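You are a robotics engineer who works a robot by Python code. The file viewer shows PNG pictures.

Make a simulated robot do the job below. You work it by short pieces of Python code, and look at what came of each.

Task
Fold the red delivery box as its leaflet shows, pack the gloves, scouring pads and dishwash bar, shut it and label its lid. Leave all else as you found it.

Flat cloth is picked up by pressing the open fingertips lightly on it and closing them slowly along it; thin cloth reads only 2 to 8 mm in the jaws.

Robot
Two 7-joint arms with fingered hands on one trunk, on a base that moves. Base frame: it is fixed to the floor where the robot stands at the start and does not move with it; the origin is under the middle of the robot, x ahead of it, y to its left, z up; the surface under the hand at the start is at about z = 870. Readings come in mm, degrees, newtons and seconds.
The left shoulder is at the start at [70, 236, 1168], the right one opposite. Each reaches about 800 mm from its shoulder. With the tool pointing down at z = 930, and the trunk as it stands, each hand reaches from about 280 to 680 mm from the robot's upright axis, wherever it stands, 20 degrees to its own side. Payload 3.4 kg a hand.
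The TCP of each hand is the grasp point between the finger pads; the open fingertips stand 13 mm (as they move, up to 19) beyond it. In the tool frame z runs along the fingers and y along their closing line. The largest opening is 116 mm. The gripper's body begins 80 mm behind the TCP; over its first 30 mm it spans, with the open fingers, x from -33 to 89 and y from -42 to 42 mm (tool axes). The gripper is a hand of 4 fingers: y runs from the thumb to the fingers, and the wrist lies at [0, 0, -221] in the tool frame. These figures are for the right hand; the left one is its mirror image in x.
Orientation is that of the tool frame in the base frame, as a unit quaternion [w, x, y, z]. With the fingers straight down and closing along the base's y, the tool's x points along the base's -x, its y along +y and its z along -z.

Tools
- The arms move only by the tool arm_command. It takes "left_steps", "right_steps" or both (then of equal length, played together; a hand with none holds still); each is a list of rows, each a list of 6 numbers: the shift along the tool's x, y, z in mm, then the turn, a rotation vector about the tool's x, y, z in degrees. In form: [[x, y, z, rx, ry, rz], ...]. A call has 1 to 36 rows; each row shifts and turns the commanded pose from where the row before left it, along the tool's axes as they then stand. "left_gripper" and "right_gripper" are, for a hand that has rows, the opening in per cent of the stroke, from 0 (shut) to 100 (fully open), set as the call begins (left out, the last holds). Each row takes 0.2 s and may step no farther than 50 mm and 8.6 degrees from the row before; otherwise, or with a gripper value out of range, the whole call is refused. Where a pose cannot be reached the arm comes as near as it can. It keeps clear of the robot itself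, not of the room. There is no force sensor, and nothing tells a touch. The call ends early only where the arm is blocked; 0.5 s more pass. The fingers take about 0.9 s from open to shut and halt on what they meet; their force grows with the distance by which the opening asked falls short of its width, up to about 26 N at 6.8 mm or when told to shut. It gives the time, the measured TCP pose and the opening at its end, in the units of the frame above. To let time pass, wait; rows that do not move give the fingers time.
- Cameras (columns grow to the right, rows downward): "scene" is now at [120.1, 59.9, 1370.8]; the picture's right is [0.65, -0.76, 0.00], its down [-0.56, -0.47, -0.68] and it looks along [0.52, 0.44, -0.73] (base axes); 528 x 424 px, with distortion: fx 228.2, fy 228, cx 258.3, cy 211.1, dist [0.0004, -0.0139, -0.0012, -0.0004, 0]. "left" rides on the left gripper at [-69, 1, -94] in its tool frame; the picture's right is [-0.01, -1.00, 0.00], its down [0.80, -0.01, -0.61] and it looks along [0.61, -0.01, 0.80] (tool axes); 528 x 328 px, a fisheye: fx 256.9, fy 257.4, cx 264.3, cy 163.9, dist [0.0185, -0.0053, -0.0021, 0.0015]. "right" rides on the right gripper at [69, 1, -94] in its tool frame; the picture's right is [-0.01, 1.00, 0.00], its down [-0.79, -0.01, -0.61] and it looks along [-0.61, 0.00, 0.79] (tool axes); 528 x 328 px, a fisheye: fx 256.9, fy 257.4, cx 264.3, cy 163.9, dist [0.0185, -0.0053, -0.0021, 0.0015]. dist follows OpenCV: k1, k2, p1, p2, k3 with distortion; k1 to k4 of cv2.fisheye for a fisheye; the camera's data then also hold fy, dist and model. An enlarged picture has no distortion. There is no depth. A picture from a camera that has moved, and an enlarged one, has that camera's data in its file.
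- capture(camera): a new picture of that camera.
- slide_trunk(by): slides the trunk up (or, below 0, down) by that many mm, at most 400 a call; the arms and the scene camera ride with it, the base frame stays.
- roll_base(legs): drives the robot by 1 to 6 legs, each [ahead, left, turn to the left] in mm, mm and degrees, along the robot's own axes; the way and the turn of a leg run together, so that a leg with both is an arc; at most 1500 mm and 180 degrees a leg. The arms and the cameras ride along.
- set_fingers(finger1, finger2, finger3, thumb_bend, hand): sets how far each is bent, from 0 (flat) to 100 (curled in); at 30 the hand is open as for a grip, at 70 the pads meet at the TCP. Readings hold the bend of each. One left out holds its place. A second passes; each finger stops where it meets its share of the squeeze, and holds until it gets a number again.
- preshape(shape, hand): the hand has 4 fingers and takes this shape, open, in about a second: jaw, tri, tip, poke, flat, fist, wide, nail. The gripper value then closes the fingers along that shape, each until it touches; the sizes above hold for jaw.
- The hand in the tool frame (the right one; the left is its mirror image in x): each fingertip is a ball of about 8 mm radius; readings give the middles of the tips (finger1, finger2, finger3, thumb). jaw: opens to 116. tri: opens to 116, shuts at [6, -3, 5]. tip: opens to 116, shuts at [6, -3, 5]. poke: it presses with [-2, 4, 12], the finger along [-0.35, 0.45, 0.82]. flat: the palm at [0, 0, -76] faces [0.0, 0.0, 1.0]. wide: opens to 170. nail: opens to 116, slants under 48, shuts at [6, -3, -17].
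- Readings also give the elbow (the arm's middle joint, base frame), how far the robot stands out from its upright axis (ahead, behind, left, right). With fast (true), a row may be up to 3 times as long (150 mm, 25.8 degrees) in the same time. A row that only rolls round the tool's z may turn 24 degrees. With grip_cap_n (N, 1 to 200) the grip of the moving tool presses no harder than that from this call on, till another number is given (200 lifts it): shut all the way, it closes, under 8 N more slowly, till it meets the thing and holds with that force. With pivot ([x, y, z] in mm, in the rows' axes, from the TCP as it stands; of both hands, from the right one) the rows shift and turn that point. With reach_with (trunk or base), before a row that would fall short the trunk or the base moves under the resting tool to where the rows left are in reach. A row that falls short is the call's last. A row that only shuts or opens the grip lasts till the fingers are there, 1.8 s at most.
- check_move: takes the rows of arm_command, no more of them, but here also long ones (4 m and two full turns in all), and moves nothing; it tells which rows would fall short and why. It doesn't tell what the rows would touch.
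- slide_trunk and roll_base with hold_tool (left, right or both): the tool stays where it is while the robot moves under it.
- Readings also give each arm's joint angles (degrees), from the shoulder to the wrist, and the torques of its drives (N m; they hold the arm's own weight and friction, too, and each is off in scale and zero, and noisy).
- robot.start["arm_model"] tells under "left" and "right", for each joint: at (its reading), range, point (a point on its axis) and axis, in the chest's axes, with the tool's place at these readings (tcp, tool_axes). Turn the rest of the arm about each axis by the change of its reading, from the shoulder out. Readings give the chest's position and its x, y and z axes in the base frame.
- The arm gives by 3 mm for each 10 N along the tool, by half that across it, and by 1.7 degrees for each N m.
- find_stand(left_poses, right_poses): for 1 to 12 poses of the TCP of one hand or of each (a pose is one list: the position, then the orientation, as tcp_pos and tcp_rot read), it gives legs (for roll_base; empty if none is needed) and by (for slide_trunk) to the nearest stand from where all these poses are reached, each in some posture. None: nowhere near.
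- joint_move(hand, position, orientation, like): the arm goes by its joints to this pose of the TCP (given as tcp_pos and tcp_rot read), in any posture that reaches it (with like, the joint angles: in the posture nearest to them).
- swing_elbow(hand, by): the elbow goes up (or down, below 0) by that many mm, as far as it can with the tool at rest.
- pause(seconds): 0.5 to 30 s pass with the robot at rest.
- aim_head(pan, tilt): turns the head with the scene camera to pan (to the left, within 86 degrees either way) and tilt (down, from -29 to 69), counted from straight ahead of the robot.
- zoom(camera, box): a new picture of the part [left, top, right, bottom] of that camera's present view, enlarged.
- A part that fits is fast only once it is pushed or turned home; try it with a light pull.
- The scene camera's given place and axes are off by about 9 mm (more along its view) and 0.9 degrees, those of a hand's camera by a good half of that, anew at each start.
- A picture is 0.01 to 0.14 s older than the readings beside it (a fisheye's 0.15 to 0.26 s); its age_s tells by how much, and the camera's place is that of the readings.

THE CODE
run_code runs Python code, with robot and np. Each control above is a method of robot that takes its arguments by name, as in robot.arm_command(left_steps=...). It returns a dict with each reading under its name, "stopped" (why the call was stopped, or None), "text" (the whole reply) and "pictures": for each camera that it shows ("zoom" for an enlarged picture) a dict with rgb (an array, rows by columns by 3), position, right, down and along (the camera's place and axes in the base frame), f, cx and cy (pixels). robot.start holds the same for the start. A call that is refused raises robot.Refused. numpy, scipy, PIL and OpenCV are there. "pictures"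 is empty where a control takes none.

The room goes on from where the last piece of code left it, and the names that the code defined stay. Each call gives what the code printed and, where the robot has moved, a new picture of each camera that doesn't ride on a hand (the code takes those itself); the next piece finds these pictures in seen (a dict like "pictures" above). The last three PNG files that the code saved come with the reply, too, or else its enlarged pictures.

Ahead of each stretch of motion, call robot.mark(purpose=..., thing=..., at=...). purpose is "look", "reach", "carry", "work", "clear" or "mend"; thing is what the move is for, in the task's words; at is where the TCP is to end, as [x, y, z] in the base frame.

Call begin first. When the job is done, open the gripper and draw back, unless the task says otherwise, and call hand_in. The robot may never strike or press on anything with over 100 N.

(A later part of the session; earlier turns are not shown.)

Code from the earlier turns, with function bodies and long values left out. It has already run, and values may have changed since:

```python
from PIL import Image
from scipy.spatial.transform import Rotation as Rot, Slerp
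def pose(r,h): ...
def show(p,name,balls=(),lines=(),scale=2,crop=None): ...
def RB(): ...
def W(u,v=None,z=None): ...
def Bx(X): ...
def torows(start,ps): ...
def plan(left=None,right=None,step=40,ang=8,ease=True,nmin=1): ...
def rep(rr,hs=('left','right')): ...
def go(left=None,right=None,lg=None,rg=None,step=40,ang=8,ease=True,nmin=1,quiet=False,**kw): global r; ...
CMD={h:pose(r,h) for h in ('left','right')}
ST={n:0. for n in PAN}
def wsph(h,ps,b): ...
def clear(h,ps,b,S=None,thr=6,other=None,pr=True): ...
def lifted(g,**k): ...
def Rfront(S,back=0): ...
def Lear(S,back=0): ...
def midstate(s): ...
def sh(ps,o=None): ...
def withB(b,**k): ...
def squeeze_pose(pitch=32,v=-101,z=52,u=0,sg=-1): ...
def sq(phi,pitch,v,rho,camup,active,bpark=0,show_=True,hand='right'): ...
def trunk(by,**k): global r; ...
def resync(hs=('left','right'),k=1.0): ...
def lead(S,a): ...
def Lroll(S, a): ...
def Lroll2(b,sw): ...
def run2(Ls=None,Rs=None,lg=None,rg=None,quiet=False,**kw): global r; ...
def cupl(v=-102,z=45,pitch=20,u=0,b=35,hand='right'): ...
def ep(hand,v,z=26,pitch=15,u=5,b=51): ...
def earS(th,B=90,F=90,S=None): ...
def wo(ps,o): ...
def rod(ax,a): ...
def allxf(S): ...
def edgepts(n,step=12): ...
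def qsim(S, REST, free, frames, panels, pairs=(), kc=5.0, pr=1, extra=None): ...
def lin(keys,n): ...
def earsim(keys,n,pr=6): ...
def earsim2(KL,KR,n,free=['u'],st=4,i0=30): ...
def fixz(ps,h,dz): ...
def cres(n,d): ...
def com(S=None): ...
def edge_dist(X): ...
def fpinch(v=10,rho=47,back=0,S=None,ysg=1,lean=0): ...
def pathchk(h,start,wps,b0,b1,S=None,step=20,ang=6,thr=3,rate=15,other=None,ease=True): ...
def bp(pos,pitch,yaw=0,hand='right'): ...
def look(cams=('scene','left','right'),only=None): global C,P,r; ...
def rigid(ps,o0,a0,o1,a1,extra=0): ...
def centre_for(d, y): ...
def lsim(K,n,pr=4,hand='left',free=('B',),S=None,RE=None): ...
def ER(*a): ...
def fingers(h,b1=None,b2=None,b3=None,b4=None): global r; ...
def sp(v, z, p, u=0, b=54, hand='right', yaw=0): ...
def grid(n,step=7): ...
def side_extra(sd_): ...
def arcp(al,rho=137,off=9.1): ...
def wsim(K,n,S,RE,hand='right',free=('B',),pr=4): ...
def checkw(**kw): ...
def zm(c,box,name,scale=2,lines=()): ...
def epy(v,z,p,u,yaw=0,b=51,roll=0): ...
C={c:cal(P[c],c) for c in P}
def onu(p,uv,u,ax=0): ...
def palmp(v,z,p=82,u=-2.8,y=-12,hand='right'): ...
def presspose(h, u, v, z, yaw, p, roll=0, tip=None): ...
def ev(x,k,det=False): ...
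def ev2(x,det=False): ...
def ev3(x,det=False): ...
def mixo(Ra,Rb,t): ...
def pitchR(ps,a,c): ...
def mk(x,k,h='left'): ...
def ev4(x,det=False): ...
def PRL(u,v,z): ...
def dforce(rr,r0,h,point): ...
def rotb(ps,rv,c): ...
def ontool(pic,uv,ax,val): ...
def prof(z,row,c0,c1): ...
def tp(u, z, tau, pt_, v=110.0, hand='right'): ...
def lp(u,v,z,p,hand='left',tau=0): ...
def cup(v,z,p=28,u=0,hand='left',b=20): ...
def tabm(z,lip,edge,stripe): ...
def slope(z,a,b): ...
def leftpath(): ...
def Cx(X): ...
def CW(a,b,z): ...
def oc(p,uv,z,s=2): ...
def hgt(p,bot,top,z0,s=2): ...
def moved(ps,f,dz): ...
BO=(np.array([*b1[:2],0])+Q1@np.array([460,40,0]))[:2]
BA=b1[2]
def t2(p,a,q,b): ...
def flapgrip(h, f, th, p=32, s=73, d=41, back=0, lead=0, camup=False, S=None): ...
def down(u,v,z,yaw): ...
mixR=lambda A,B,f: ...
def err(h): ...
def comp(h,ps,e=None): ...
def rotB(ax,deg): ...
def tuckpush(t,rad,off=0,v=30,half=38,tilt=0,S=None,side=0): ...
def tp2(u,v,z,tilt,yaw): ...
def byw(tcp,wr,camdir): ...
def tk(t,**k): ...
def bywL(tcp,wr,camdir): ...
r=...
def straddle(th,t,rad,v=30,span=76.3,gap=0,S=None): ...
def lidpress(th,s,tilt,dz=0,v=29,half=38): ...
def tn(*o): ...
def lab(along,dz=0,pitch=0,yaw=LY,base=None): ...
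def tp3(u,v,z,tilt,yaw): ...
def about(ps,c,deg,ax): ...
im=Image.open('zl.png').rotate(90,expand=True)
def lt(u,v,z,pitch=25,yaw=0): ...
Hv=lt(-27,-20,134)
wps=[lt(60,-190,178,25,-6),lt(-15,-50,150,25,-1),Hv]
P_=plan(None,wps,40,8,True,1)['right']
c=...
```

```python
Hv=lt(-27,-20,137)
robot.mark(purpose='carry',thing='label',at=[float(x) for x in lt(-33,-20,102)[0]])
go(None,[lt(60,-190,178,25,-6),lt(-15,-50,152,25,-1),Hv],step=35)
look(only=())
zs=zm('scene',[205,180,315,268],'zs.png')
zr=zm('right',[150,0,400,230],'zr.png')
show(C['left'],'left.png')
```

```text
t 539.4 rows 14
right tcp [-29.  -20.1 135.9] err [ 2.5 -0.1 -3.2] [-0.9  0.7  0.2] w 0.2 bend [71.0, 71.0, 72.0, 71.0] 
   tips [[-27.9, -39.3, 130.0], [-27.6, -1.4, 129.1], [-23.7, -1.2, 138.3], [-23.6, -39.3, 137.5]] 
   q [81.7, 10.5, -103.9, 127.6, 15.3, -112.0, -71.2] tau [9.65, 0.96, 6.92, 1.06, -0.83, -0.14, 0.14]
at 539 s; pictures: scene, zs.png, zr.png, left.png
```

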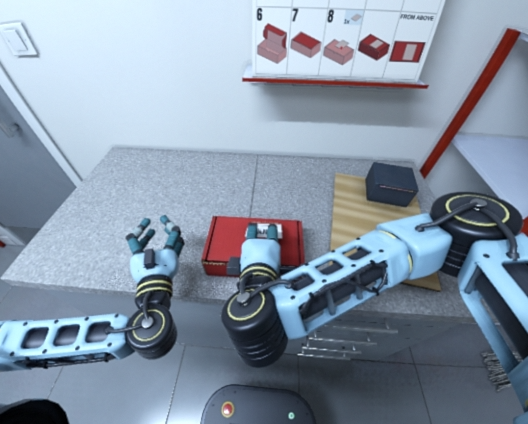

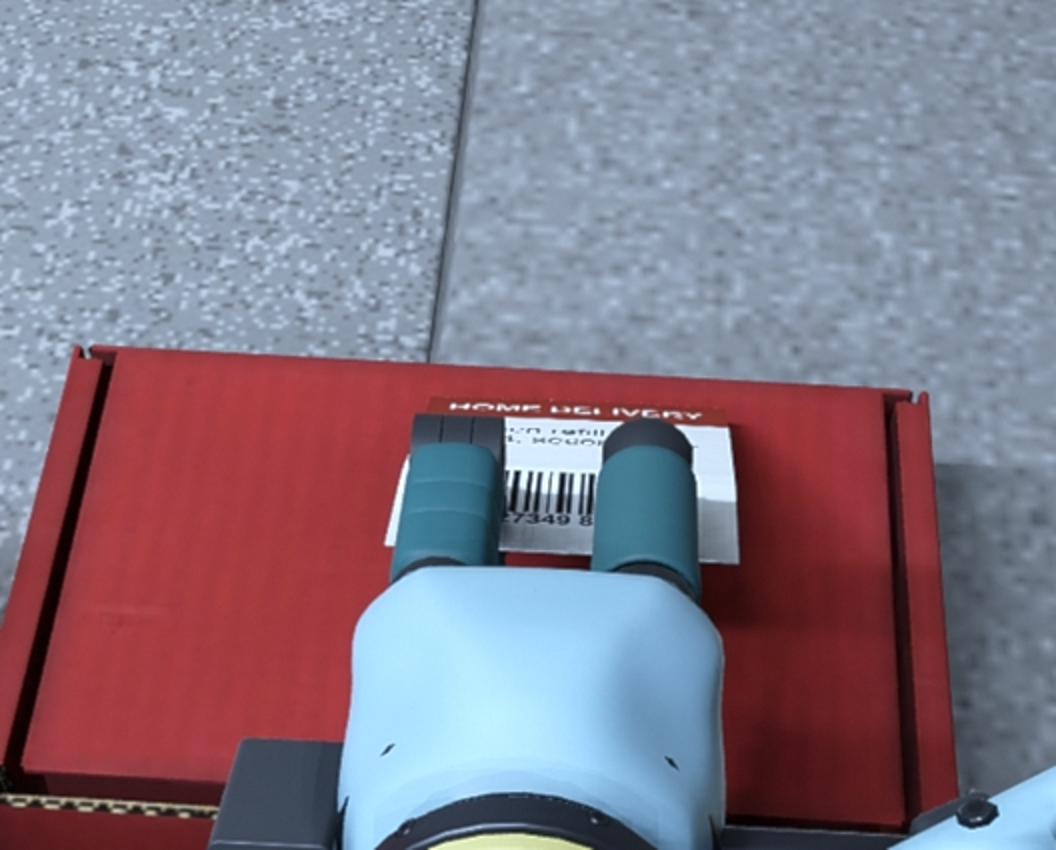

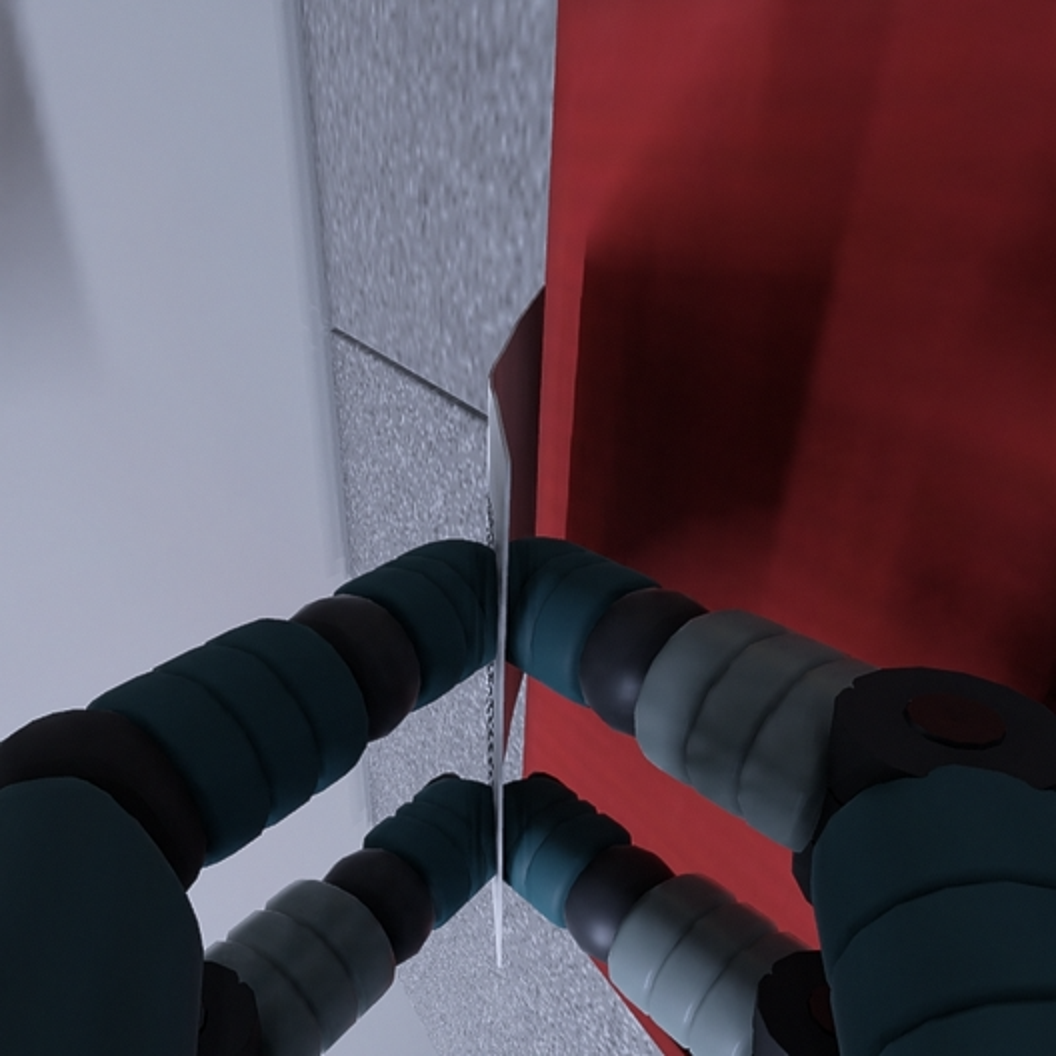

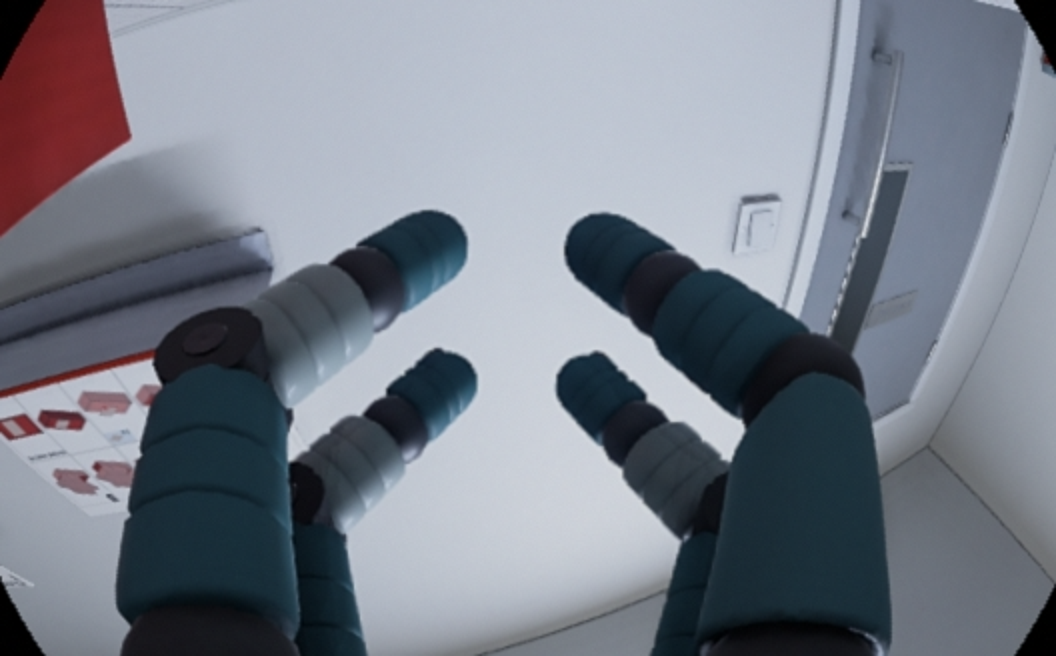

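```python
print('far right',t2(zs,(726,409),zr,(545,286)))
print('near right',t2(zs,(739,564),zr,(559-50,458)))
for n,uv in dict(lidBL=(116,347),lidBR=(883,389),lidFL=(23,767)).items(): print(n,onu(zs,uv,75,2).round(1))
for z in (84,88,92): print(z,onu(zs,(726,409),z,2).round(1),onu(zs,(430,397),z,2).round(1))
for z in (138,140): print(z,onu(zs,(739,564),z,2).round(1),onu(zs,(385,545),z,2).round(1))
print(Bx(zs['position']))
zs2=zm('scene',[238,210,292,252],'zs.png')
```

```text
far right (array([ 50.1, -60.5,  82.3]), 0.1)
near right (array([-35.6, -58.6, 136.5]), 0.8)
lidBL [ 66.  102.9  75. ]
lidBR [  65.5 -102.7   75. ]
lidFL [-60.7 101.3  75. ]
84 [ 48.7 -60.3  84. ] [47.5 16.2 84. ]
88 [ 45.6 -60.   88. ] [44.3 15.8 88. ]
92 [ 42.4 -59.7  92. ] [41.2 15.5 92. ]
138 [-36.3 -58.8 138. ] [-36.5  17.2 138. ]
140 [-37.7 -58.7 140. ] [-37.9  17.  140. ]
[-304.26050837  -25.24893016  527.9627067 ]
at 539 s; pictures: zs.png
```

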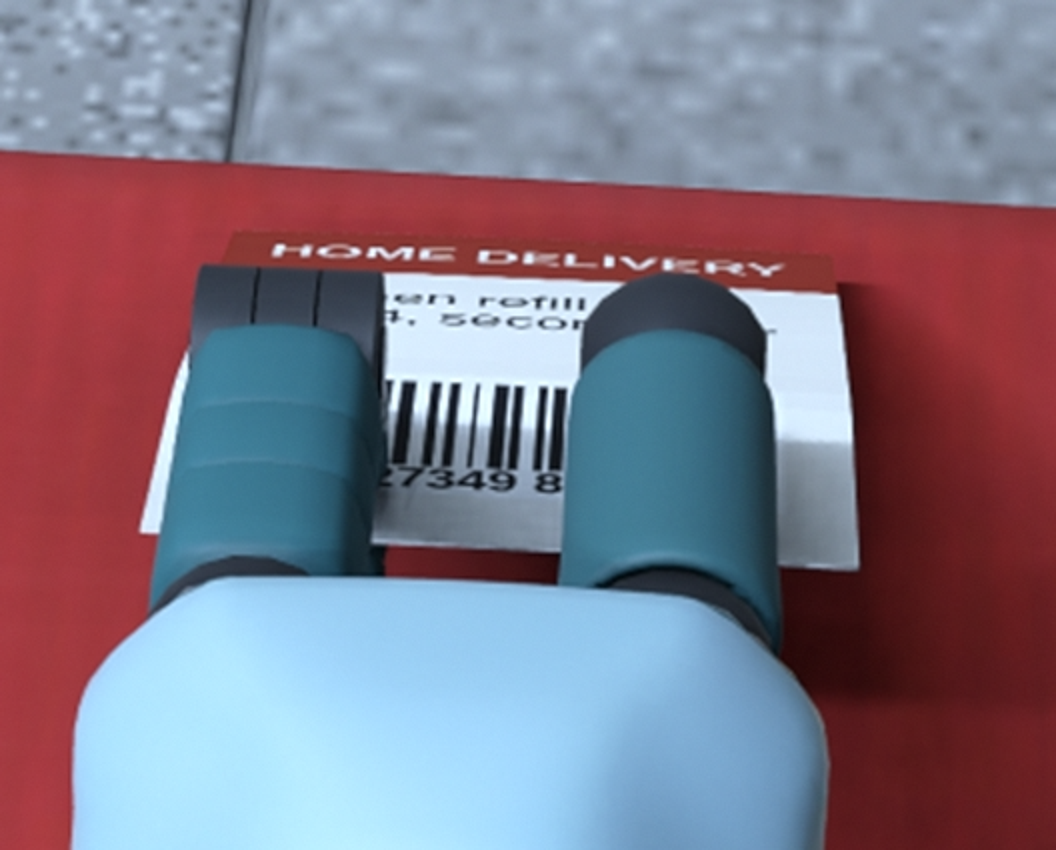

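```python
def rel(du,dv,dz,pitch=25,yaw=0.7): return lt(-27+du,-20+dv,137+dz,pitch,yaw)
r0=r
go(None,[rel(0.7,1.1,-8.7),rel(-3.8,1.1,-20.7),rel(-8.3,1.1,-31)],step=8)
print(dforce(r,r0,'right',[0,0,5]))
look(only=())
zs=zm('scene',[225,205,305,269],'zs.png')
zr=zm('right',[150,0,400,230],'zr.png')
```

```text
t 540.9 rows 5
right tcp [-38.8 -19.2 104.1] err [ 1.1 -0.3 -4. ] [-1.   0.8  0. ] w 0.2 bend [71.0, 71.0, 72.0, 71.0] 
   tips [[-37.5, -38.4, 98.3], [-37.6, -0.5, 97.3], [-33.6, -0.2, 106.5], [-33.2, -38.3, 105.8]] 
   q [79.0, 9.4, -108.7, 126.3, 11.4, -111.4, -68.3] tau [9.0, 0.85, 6.82, 1.0, -0.8, -0.15, 0.09]
[-0.1 -0.1 -0.2]
at 541 s; pictures: scene, right.png, zs.png, zr.png
```

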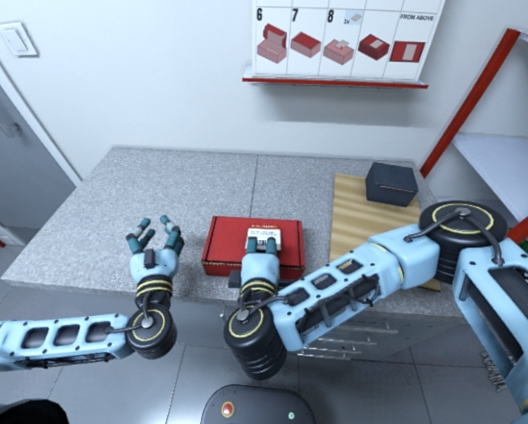

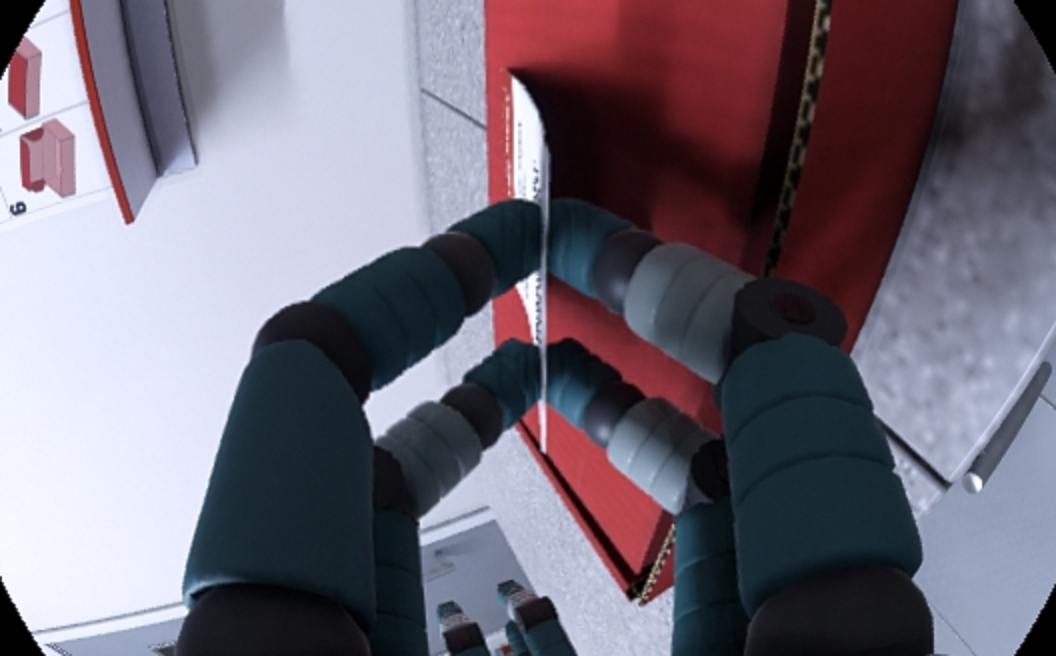

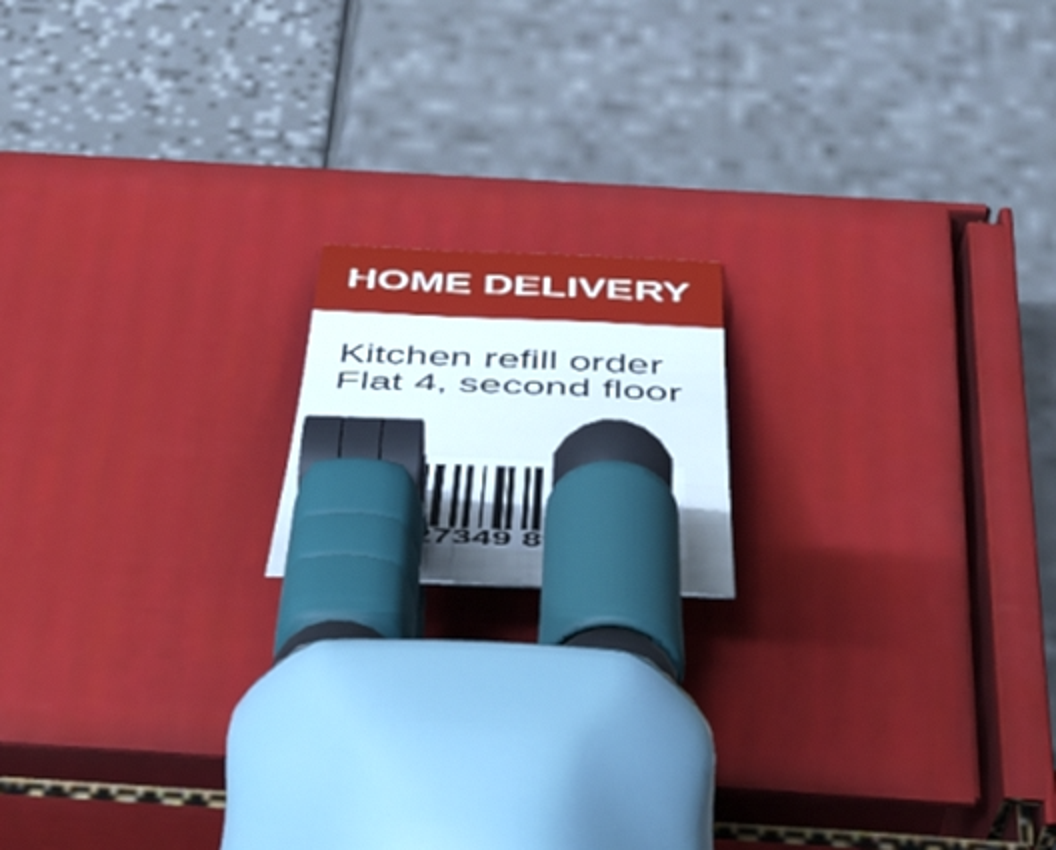

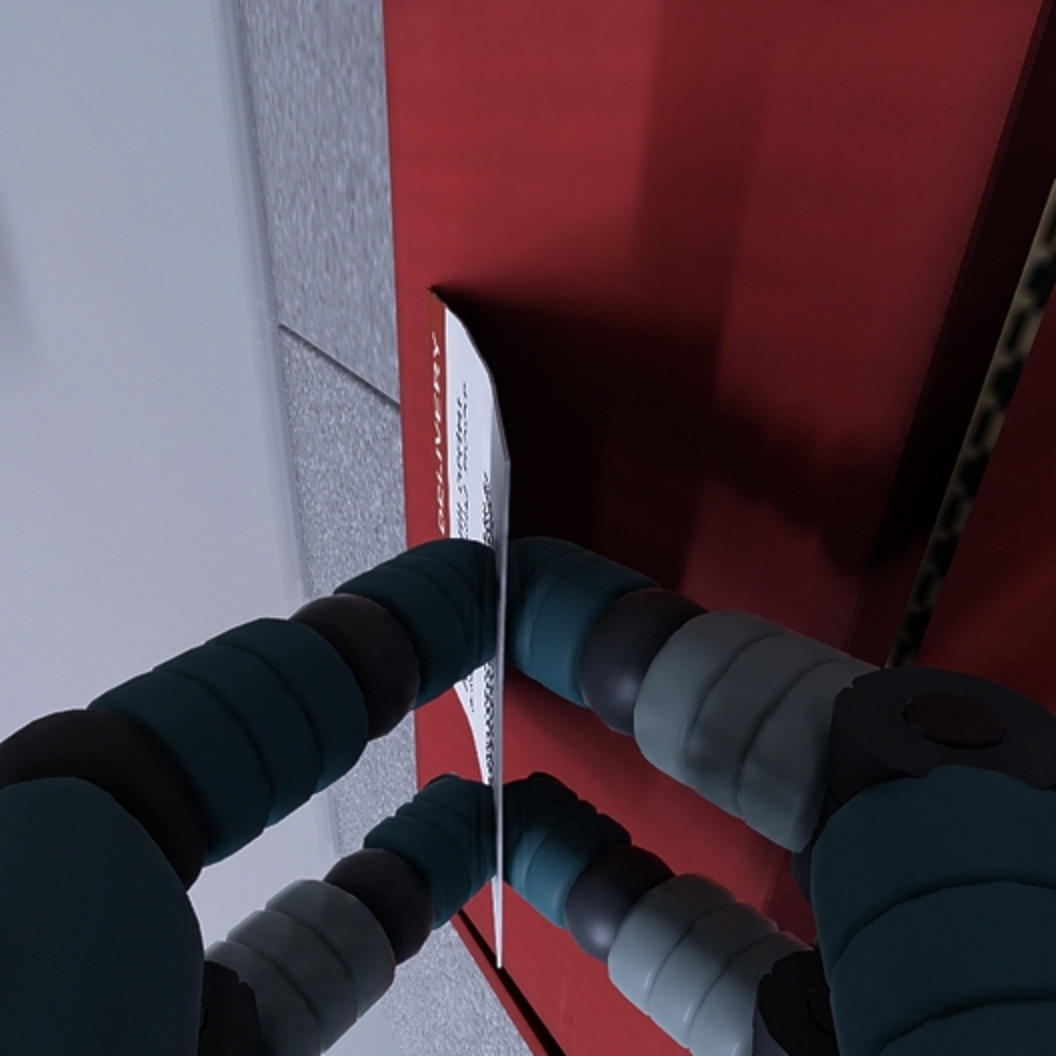

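```python
print('far right',t2(zs,(723,262),zr,(430,288)))
for n,uv in dict(farL=(321,245),farR=(723,262),lidBR=(948,205),lidFR=(977,801)).items(): print(n,onu(zs,uv,75,2).round(1))
print(onu(zs,(735,599),105,2).round(1),onu(zs,(265,576),105,2).round(1))
for b in (71,68,66,64):
    for (u,z) in [(-35.5,102),(-48,105),(-60,108),(-70,115)]:
        print(b,u,z,end=' ');clear('right',lt(u,-20,z,25.8),[b]*4,thr=8)
```

```text
far right (array([ 49.7, -58.4,  72.7]), 1.5)
farL [47.2 17.7 75. ]
farR [ 48.3 -58.9  75. ]
lidBR [  65.2 -102.3   75. ]
lidFR [ -61.6 -101.1   75. ]
[-44.1 -58.8 105. ] [-44.9  17.8 105. ]
71 -35.5 102 right {}
71 -48 105 right {}
71 -60 108 right {}
71 -70 115 right {}
68 -35.5 102 right {'fin1/F': 5.4, 'fin2/F': 8.0}
68 -48 105 right {}
68 -60 108 right {}
68 -70 115 right {}
66 -35.5 102 right {'fin1/F': 3.8, 'fin2/F': 6.5, 'fin1/lid': 6.4, 'fin2/lid': 6.4, 'fin1/tuck': 6.4, 'fin2/tuck': 6.4}
66 -48 105 right {}
66 -60 108 right {}
66 -70 115 right {}
64 -35.5 102 right {'fin1/F': 2.2, 'fin2/F': 5.3, 'tip1/lid': 6.2, 'fin1/lid': 4.4, 'tip2/lid': 6.2, 'fin2/lid': 4.4, 'fin1/tuck': 4.6, 'fin2/tuck': 4.5}
64 -48 105 right {'fin1/F': 6.1}
64 -60 108 right {}
64 -70 115 right {}
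at 541 s; pictures: none, as the robot has not moved
```

```python
RL=pose(r,'left')[1]
print('left axes (box)',(RB().T@RL).round(2))
def ldown(yaw,side,fw):
    # z down, camera (-x) toward the robot at yaw 0; side: wrist to the left; fw: wrist away from robot
    R0=RB()@np.array([[1,0,0],[0,-1,0],[0,0,-1.]]).T
    return rotB([0,0,1],yaw)@rotB([-1,0,0],side)@rotB([0,1,0],fw)@R0
oth=('right',pose(r,'right'),r['right_bend'])
for yaw in (0,-20,-40,-60):
  for side in (0,15,25):
    for fw in (0,-10):
        R=ldown(yaw,side,fw)
        T=np.array([[-19,4,5],[-19,-4,5]])@R.T
        low=T[np.argmin(T[:,2])]
        ps=(W(37,-15,83)-low,R)
        o=clear('left',ps,[70]*4,thr=40,other=oth,pr=False)
        oh=min([v for k,v in o.items() if k[1]=='otherhand']+[99]); ob=min([v for k,v in o.items() if k[1]!='otherhand' and not k[0].startswith('tip')]+[99])
        print(yaw,side,fw,'rot',round(np.degrees(Rot.from_matrix(R@RL.T).magnitude())),'hand',oh,'box',ob,'wrist',Bx(ps[0]-221*R[:,2]).round(0),'tips',Bx(ps[0]+np.array([[19,4,5],[19,-4,5]])@R.T).round(0).tolist())
```

```text
left axes (box) [[ 0.04  0.32  0.95]
 [-0.03 -0.95  0.32]
 [ 1.   -0.04 -0.03]]
0 0 0 rot 90 hand 21.8 box 6.7 wrist [ 56. -11. 309.] tips [[75.0, -15.0, 83.0], [75.0, -7.0, 83.0]]
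0 0 -10 rot 80 hand 2.2 box 6.6 wrist [ 16. -11. 309.] tips [[74.0, -15.0, 90.0], [74.0, -7.0, 90.0]]
0 15 0 rot 93 hand 19.2 box 4.4 wrist [ 56.  40. 302.] tips [[75.0, -23.0, 85.0], [75.0, -15.0, 83.0]]
0 15 -10 rot 84 hand -1.6 box 4.3 wrist [ 16.  40. 302.] tips [[74.0, -21.0, 91.0], [74.0, -13.0, 89.0]]
0 25 0 rot 97 hand 21.8 box 2.7 wrist [ 56.  77. 290.] tips [[75.0, -22.0, 86.0], [75.0, -15.0, 83.0]]
0 25 -10 rot 87 hand 2.2 box 2.6 wrist [ 16.  77. 289.] tips [[74.0, -19.0, 92.0], [74.0, -12.0, 89.0]]
-20 0 0 rot 94 hand 25.1 box 6.7 wrist [ 56. -18. 309.] tips [[73.0, -28.0, 83.0], [75.0, -20.0, 83.0]]
-20 0 -10 rot 85 hand 7.8 box 6.6 wrist [ 19.  -4. 309.] tips [[72.0, -28.0, 90.0], [75.0, -20.0, 90.0]]
-20 15 0 rot 100 hand 34.5 box 4.4 wrist [ 74.  30. 302.] tips [[70.0, -35.0, 85.0], [73.0, -28.0, 83.0]]
-20 15 -10 rot 91 hand 18.8 box 4.3 wrist [ 36.  43. 302.] tips [[70.0, -33.0, 91.0], [73.0, -26.0, 89.0]]
-20 25 0 rot 104 hand 99 box 2.6 wrist [ 86.  65. 290.] tips [[70.0, -35.0, 86.0], [73.0, -28.0, 83.0]]
-20 25 -10 rot 96 hand 30.8 box 2.6 wrist [ 49.  78. 289.] tips [[71.0, -32.0, 92.0], [73.0, -25.0, 89.0]]
-40 0 0 rot 101 hand 32.9 box 6.4 wrist [ 54. -24. 309.] tips [[66.0, -39.0, 83.0], [71.0, -33.0, 83.0]]
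-40 0 -10 rot 94 hand 27.3 box 6.5 wrist [ 24.   1. 309.] tips [[66.0, -39.0, 90.0], [71.0, -33.0, 90.0]]
-40 15 0 rot 109 hand 38.1 box 4.3 wrist [ 87.  15. 302.] tips [[61.0, -45.0, 85.0], [66.0, -39.0, 83.0]]
-40 15 -10 rot 101 hand 33.7 box 4.2 wrist [ 56.  40. 302.] tips [[62.0, -44.0, 91.0], [67.0, -38.0, 89.0]]
-40 25 0 rot 114 hand 99 box 2.6 wrist [111.  43. 290.] tips [[61.0, -45.0, 86.0], [66.0, -39.0, 83.0]]
-40 25 -10 rot 107 hand 99 box 2.5 wrist [ 80.  69. 289.] tips [[63.0, -42.0, 92.0], [67.0, -37.0, 89.0]]
-60 0 0 rot 111 hand 26.9 box 6.5 wrist [ 50. -29. 309.] tips [[56.0, -48.0, 83.0], [63.0, -44.0, 83.0]]
-60 0 -10 rot 105 hand 24.8 box 6.5 wrist [ 30.   5. 309.] tips [[56.0, -47.0, 90.0], [63.0, -43.0, 90.0]]
-60 15 0 rot 120 hand 34.0 box 4.0 wrist [ 94.  -4. 302.] tips [[49.0, -52.0, 85.0], [56.0, -48.0, 83.0]]
-60 15 -10 rot 113 hand 32.1 box 4.2 wrist [ 74.  30. 302.] tips [[50.0, -50.0, 91.0], [57.0, -47.0, 89.0]]
-60 25 0 rot 126 hand 99 box 2.3 wrist [126.  14. 290.] tips [[50.0, -52.0, 86.0], [56.0, -48.0, 83.0]]
-60 25 -10 rot 119 hand 99 box 2.5 wrist [106.  49. 289.] tips [[52.0, -50.0, 92.0], [58.0, -46.0, 89.0]]
at 541 s; pictures: none, as the robot has not moved
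```

```python
RP=ldown(-25,15,-7)
def lpin(u,v,z,R=RP):
    T=np.array([[-19,4,5],[-19,-4,5]])@R.T; low=T[np.argmin(T[:,2])]
    return (W(u,v,z)-low,R)
R0=CMD['left'][1]
def sl(a,b,t): return Rot.from_rotvec(Rot.from_matrix(b@a.T).as_rotvec()*t).as_matrix()@a
wl=[(W(25,150,140),sl(R0,RP,.4)),(W(55,45,128),sl(R0,RP,.88)),lpin(38,-14,106),lpin(38,-16,93)]
P_=plan(wl,None,35,8,True,1)['left']
c=robot.check_move(left_steps=torows(CMD['left'],P_+[lpin(38,-16,80)])); print(c['text'],len(P_))
pathchk('left',CMD['left'],wl,[63]*4,[70]*4,thr=25,other=oth)
clear('left',lpin(38,-16,83),[70]*4,thr=30,other=oth)
```

```text
left hand would fall short: row 3, 4, 5, 6, 7, 8, 9, 10 (row 3: joint 4 at its end (1 is at the shoulder); short by 6.0 mm and 4.0 degrees; another posture of the arm reaches the last pose; with reach_with the robot looks for a place from which the rows are in reach)
left fingertips at the last pose, as now bent (base frame): [[445.0, 117.0, 956.0], [482.0, 109.0, 961.0], [492.0, 141.0, 953.0], [455.0, 150.0, 947.0]] 16
left 22 rows {'tip4/lid': (10.0, 22.0), 'tip1/lid': (14.2, 22.0), 'fin4/lid': (14.3, 22.0), 'tip2/B': (18.5, 22.0), 'tip3/B': (16.1, 22.0), 'tip2/lid': (18.5, 22.0), 'tip3/lid': (16.1, 22.0), 'fin3/B': (20.7, 22.0), 'tip4/B': (22.1, 22.0), 'fin1/lid': (20.7, 22.0), 'fin3/lid': (20.7, 22.0), 'fin4/B': (23.4, 22.0), 'fin2/B': (24.8, 22.0), 'fin2/lid': (24.8, 22.0)}
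left {'tip1/B': 24.9, 'fin1/B': 28.8, 'tip2/B': 8.6, 'fin2/B': 14.8, 'tip3/B': 7.4, 'fin3/B': 11.7, 'tip4/B': 17.3, 'fin4/B': 17.1, 'tip1/lid': 4.2, 'fin1/lid': 10.7, 'tip2/lid': 8.6, 'fin2/lid': 14.8, 'tip3/lid': 7.4, 'fin3/lid': 11.7, 'tip4/lid': 0.0, 'fin4/lid': 4.3, 'cam/otherhand': 29.3}
at 541 s; pictures: scene
```

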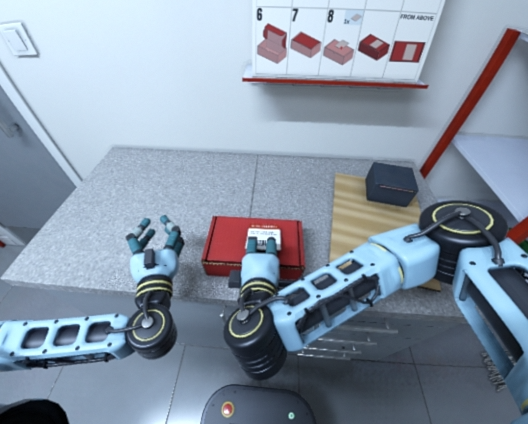

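```python
for wl in ([(W(55,170,138),sl(R0,RP,.25)),(W(85,85,135),sl(R0,RP,.68)),lpin(42,-8,108),lpin(38,-16,93)],
           [(W(70,180,138),sl(R0,RP,.2)),(W(100,90,135),sl(R0,RP,.62)),lpin(44,-6,108),lpin(38,-16,93)]):
    P_=plan(wl,None,35,8,True,1)['left']
    c=robot.check_move(left_steps=torows(CMD['left'],P_+[lpin(38,-16,80)])); print(c['text'],len(P_))
    pathchk('left',CMD['left'],wl,[63]*4,[70]*4,thr=25,other=oth)
    print([Bx(p[0]-221*p[1][:,2]).round(0).tolist() for p in P_[::2]])
```

```text
every row is in reach
left fingertips at the last pose, as now bent (base frame): [[446.0, 117.0, 956.0], [483.0, 109.0, 960.0], [492.0, 141.0, 952.0], [455.0, 150.0, 947.0]] 15
left 21 rows {'tip4/lid': (10.0, 21.0), 'tip1/lid': (14.2, 21.0), 'fin4/lid': (14.3, 21.0), 'tip2/B': (18.5, 21.0), 'tip3/B': (16.1, 21.0), 'tip4/B': (22.1, 21.0), 'tip2/lid': (18.5, 21.0), 'tip3/lid': (16.1, 21.0), 'fin3/B': (20.7, 21.0), 'fin4/B': (23.4, 21.0), 'fin1/lid': (20.7, 21.0), 'fin3/lid': (20.7, 21.0), 'fin2/B': (24.8, 21.0), 'fin2/lid': (24.8, 21.0)}
[[-213.0, 147.0, 136.0], [-181.0, 146.0, 185.0], [-135.0, 143.0, 242.0], [-92.0, 136.0, 285.0], [-37.0, 126.0, 318.0], [7.0, 94.0, 332.0], [51.0, 52.0, 329.0], [53.0, 37.0, 313.0]]
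every row is in reach
left fingertips at the last pose, as now bent (base frame): [[446.0, 117.0, 956.0], [482.0, 109.0, 961.0], [492.0, 141.0, 953.0], [455.0, 150.0, 947.0]] 15
left 22 rows {'tip4/lid': (10.0, 22.0), 'tip1/lid': (14.2, 22.0), 'fin4/lid': (14.3, 22.0), 'tip2/B': (18.5, 22.0), 'tip3/B': (16.1, 22.0), 'tip4/B': (22.1, 22.0), 'tip2/lid': (18.5, 22.0), 'tip3/lid': (16.1, 22.0), 'fin3/B': (20.7, 22.0), 'fin4/B': (23.4, 22.0), 'fin1/lid': (20.7, 22.0), 'fin3/lid': (20.7, 22.0), 'fin2/B': (24.8, 22.0), 'fin2/lid': (24.8, 22.0)}
[[-211.0, 147.0, 136.0], [-161.0, 147.0, 187.0], [-116.0, 141.0, 241.0], [-73.0, 132.0, 284.0], [-22.0, 117.0, 317.0], [14.0, 88.0, 330.0], [54.0, 52.0, 329.0], [53.0, 37.0, 313.0]]
at 541 s; pictures: scene
```

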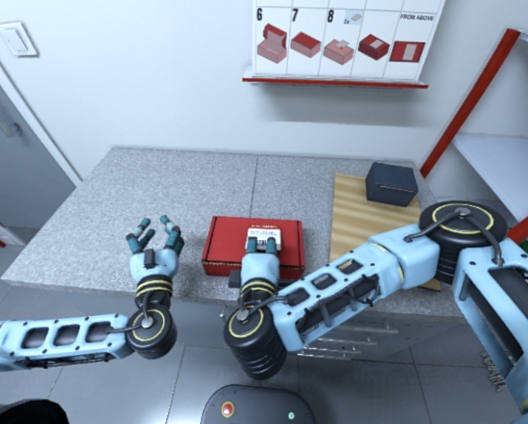

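```python
wl=[(W(55,170,138),sl(R0,RP,.25)),(W(85,85,135),sl(R0,RP,.68)),lpin(43,-8,112),lpin(40,-15,98)]
robot.mark(purpose='reach',thing='label',at=[float(x) for x in lpin(38,-16,83)[0]])
go(wl,None,lg=0,step=35)
rep(r,['right'])
look(only=())
zs=zm('scene',[215,190,315,270],'zs.png')
show(C['left'],'left.png')
```

```text
t 544.5 rows 15
left tcp [ 52.2 -25.2 106. ] err [-3.5 -0.6 -0.1] [-0.2 -0.2  0.7] w 0.0 bend [71.0, 72.0, 71.0, 70.0] 
   tips [[32.8, -23.8, 100.7], [68.2, -36.9, 105.5], [71.5, -28.8, 102.6], [36.8, -15.2, 98.8]] 
   q [63.2, 19.5, -55.8, 88.6, 70.7, -97.1, -54.5] tau [9.76, -0.16, 5.0, 3.74, 0.01, 0.17, 0.11]
right tcp [-38.9 -20.  103.9] err [ 1.  -1.  -4.2] [-1.   0.8  0. ] w 0.2 bend [71.0, 71.0, 72.0, 70.0] 
   tips [[-37.6, -39.2, 98.1], [-37.7, -1.3, 97.1], [-33.7, -1.0, 106.3], [-33.1, -38.9, 106.8]] 
   q [78.8, 9.3, -109.1, 126.2, 11.1, -111.4, -68.1] tau [9.47, 0.83, 7.09, 1.15, -0.76, -0.18, 0.13]
at 545 s; pictures: scene, right.png, zs.png, left.png
```

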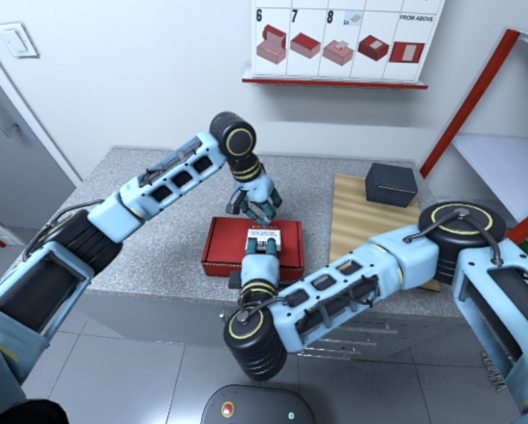

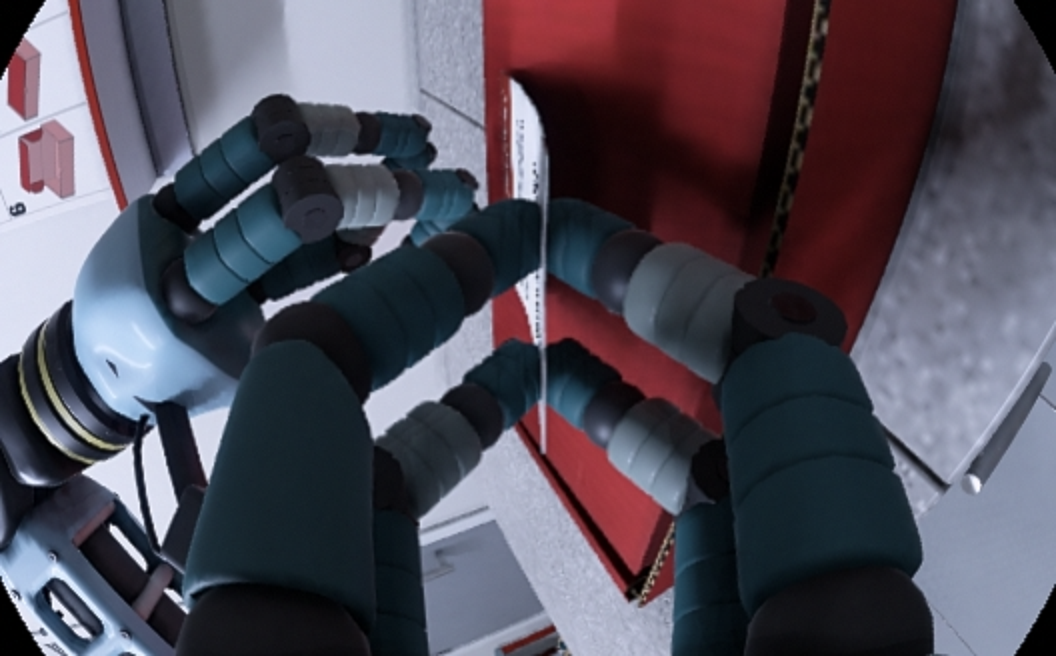

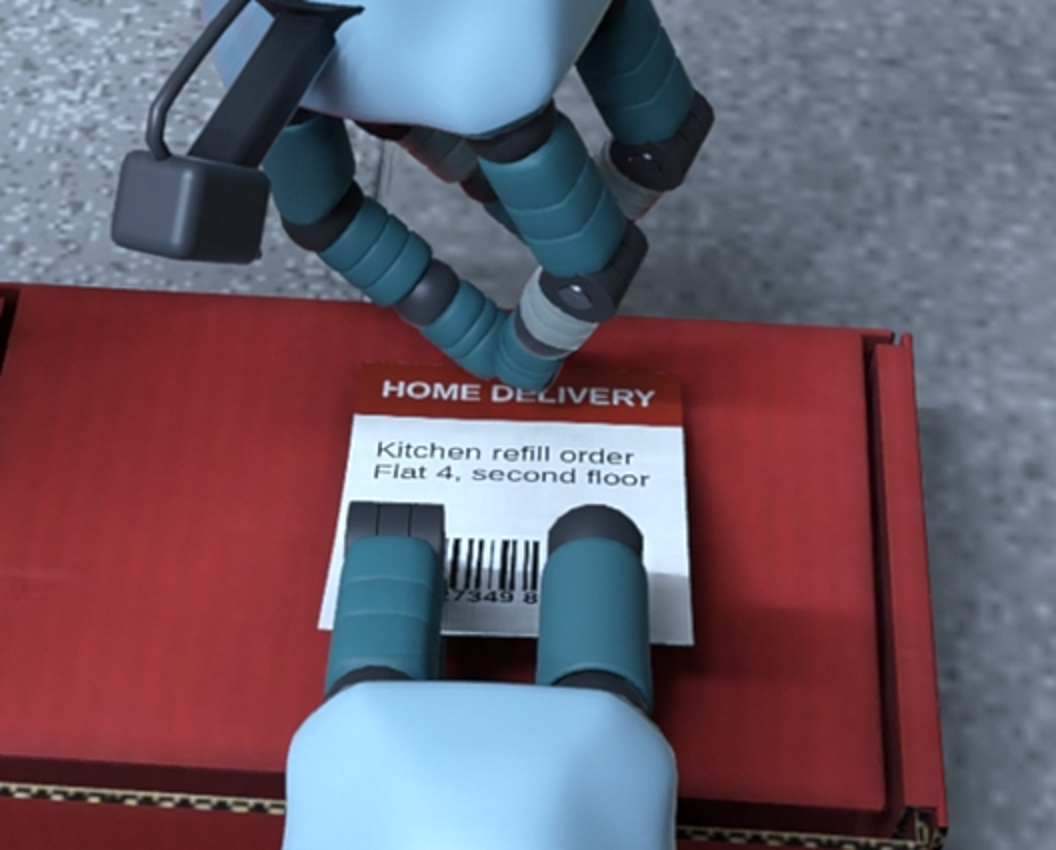

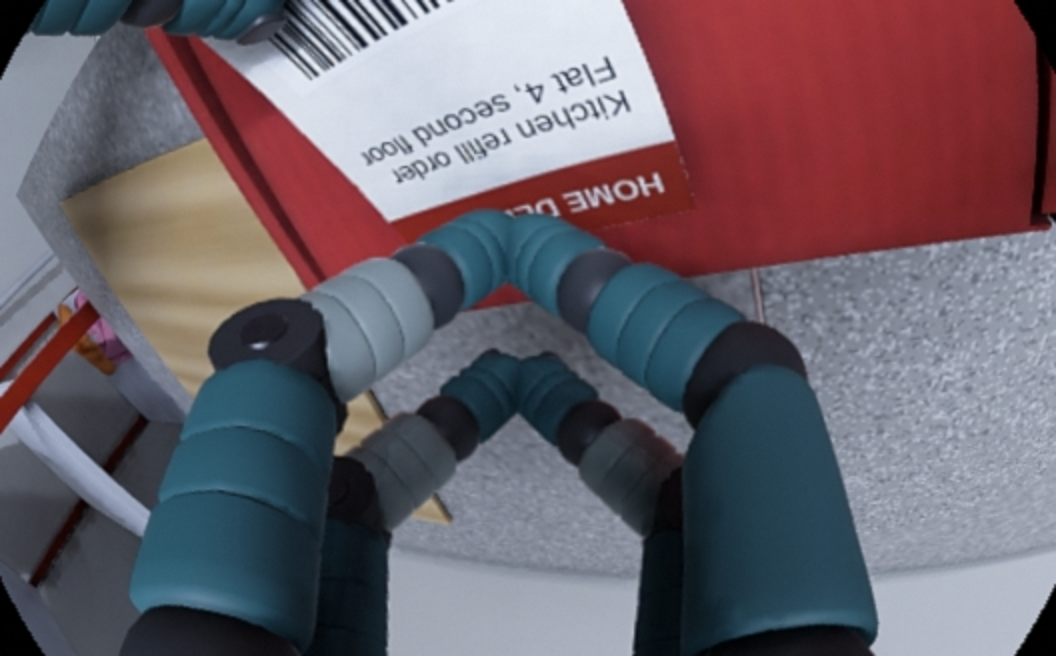

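```python
robot.mark(purpose='work',thing='label',at=[float(x) for x in lpin(40,-16,82)[0]])
r0=r
go([lpin(43,-16,86),lpin(43,-16,79)],None,step=6)
print(dforce(r,r0,'left',[-19,-4,5]))
look(only=())
zs=zm('scene',[215,190,315,270],'zs.png')
zr=zm('right',[150,0,400,230],'zr.png')
show(C['left'],'left.png')
```

```text
t 545.7 rows 4
left tcp [ 54.8 -24.5  90.3] err [-3.9  1.   3.2] [-0.2 -0.1  0.7] w 0.0 bend [71.0, 72.0, 71.0, 71.0] 
   tips [[34.3, -23.6, 85.0], [70.8, -36.2, 89.8], [74.1, -28.1, 86.8], [39.0, -15.3, 84.7]] 
   q [61.9, 19.3, -56.6, 87.3, 69.6, -95.4, -55.8] tau [8.49, -0.58, 2.82, 2.29, -0.28, 0.02, 0.01]
[ 0.5 -0.2 -5.9]
at 546 s; pictures: scene, zs.png, zr.png, left.png
```

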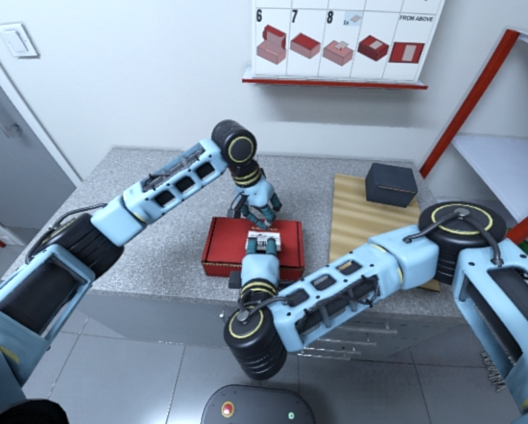

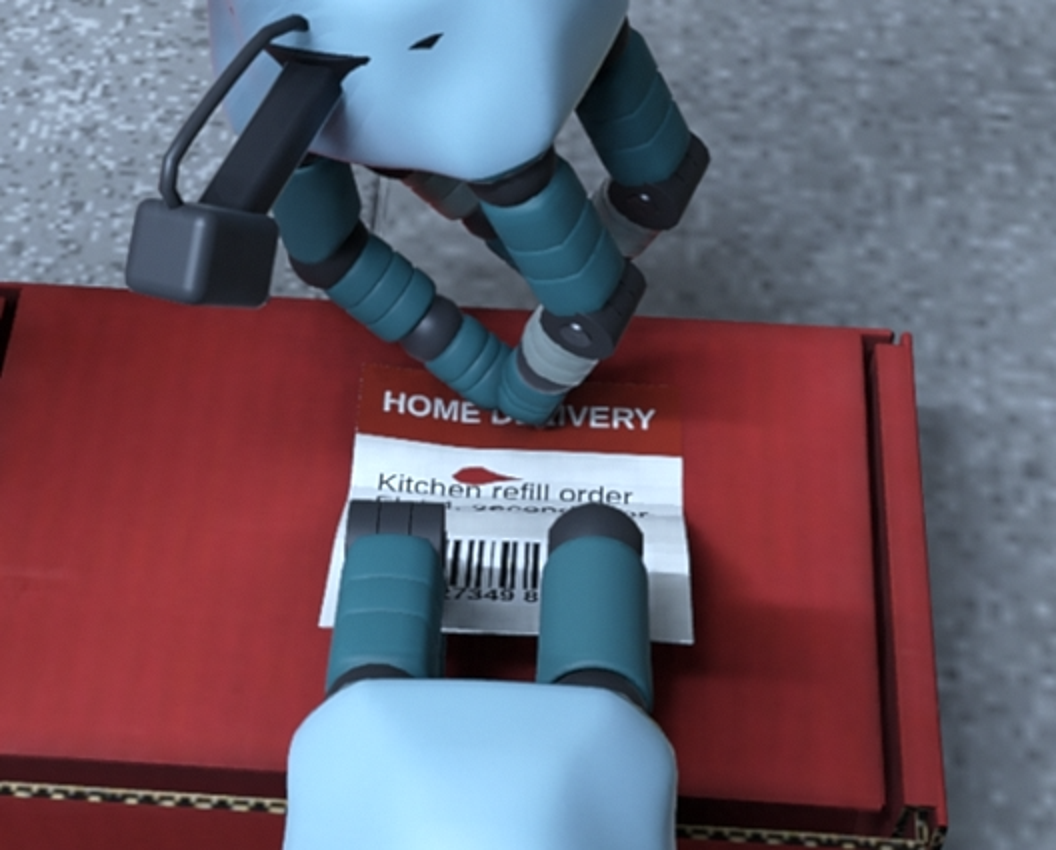

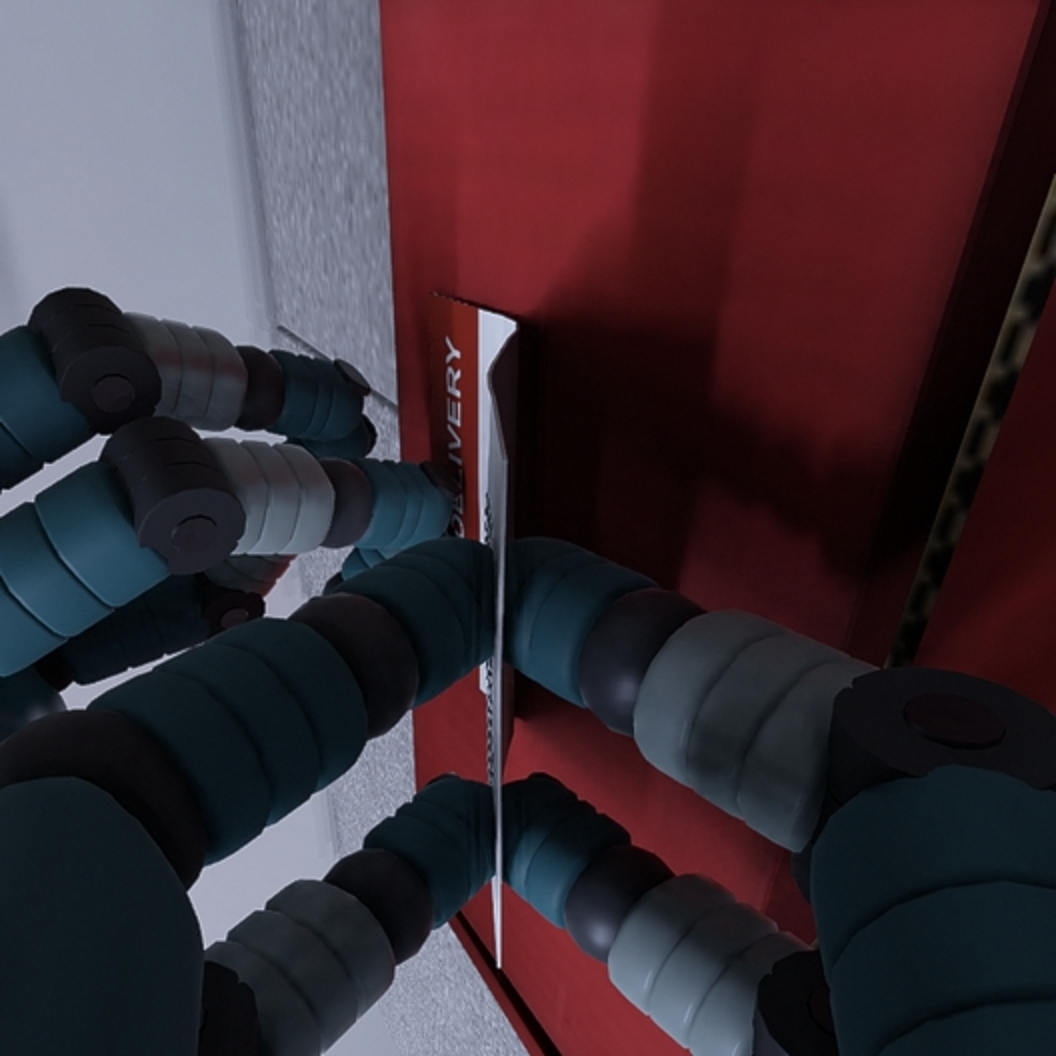

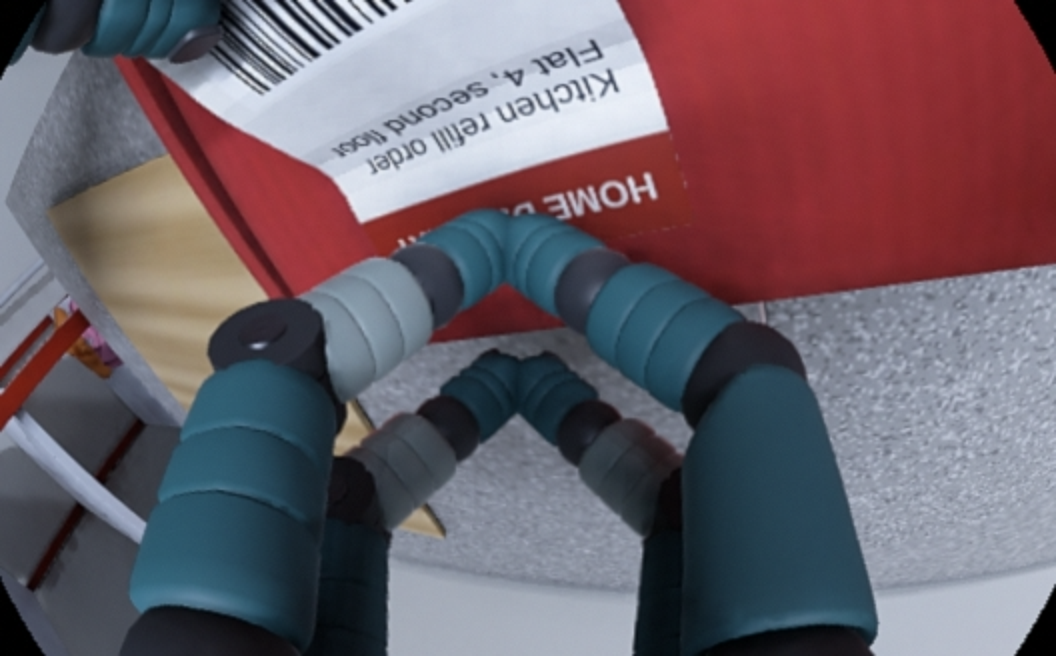

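```python
robot.mark(purpose='clear',thing='label',at=[float(x) for x in rel(-42,1,-28)[0]])
seq=[rel(-8.6,1.1,-31),rel(-9.5,1.1,-30.8),rel(-12,1.1,-30.5),rel(-18,1.1,-30),rel(-27,1.1,-29.5),rel(-36,1.1,-29),rel(-42,1.1,-28)]
run2(None,seq,rg=9)
rep(r,['left'])
look(only=())
zs=zm('scene',[215,190,315,270],'zs.png')
zr=zm('right',[150,0,400,230],'zr.png')
show(C['left'],'left.png')
```

```text
t 548.7 rows 7
right tcp [-73.4 -19.7 108.2] err [ 0.2 -0.7 -2.9] [-1.   0.7  0.1] w 15.7 bend [65.0, 65.0, 65.0, 64.0] 
   tips [[-75.2, -38.6, 92.0], [-75.9, -0.8, 91.0], [-61.9, -1.0, 120.0], [-63.3, -38.0, 119.9]] 
   q [86.5, 2.2, -114.5, 129.4, 20.7, -115.3, -55.9] tau [8.64, 1.29, 6.54, 0.51, -0.73, -0.31, 0.06]
left tcp [ 54.5 -24.5  90.1] err [-4.2  1.   3. ] [-0.2 -0.1  0.8] w 0.0 bend [71.0, 72.0, 71.0, 72.0] 
   tips [[34.0, -23.6, 84.8], [70.5, -36.1, 89.6], [73.8, -28.0, 86.6], [38.7, -15.3, 84.5]] 
   q [61.7, 19.4, -56.7, 87.1, 69.6, -95.1, -56.0] tau [8.23, 0.61, 2.91, 2.24, -0.48, -0.04, -0.03]
at 549 s; pictures: scene, zs.png, zr.png, left.png
```

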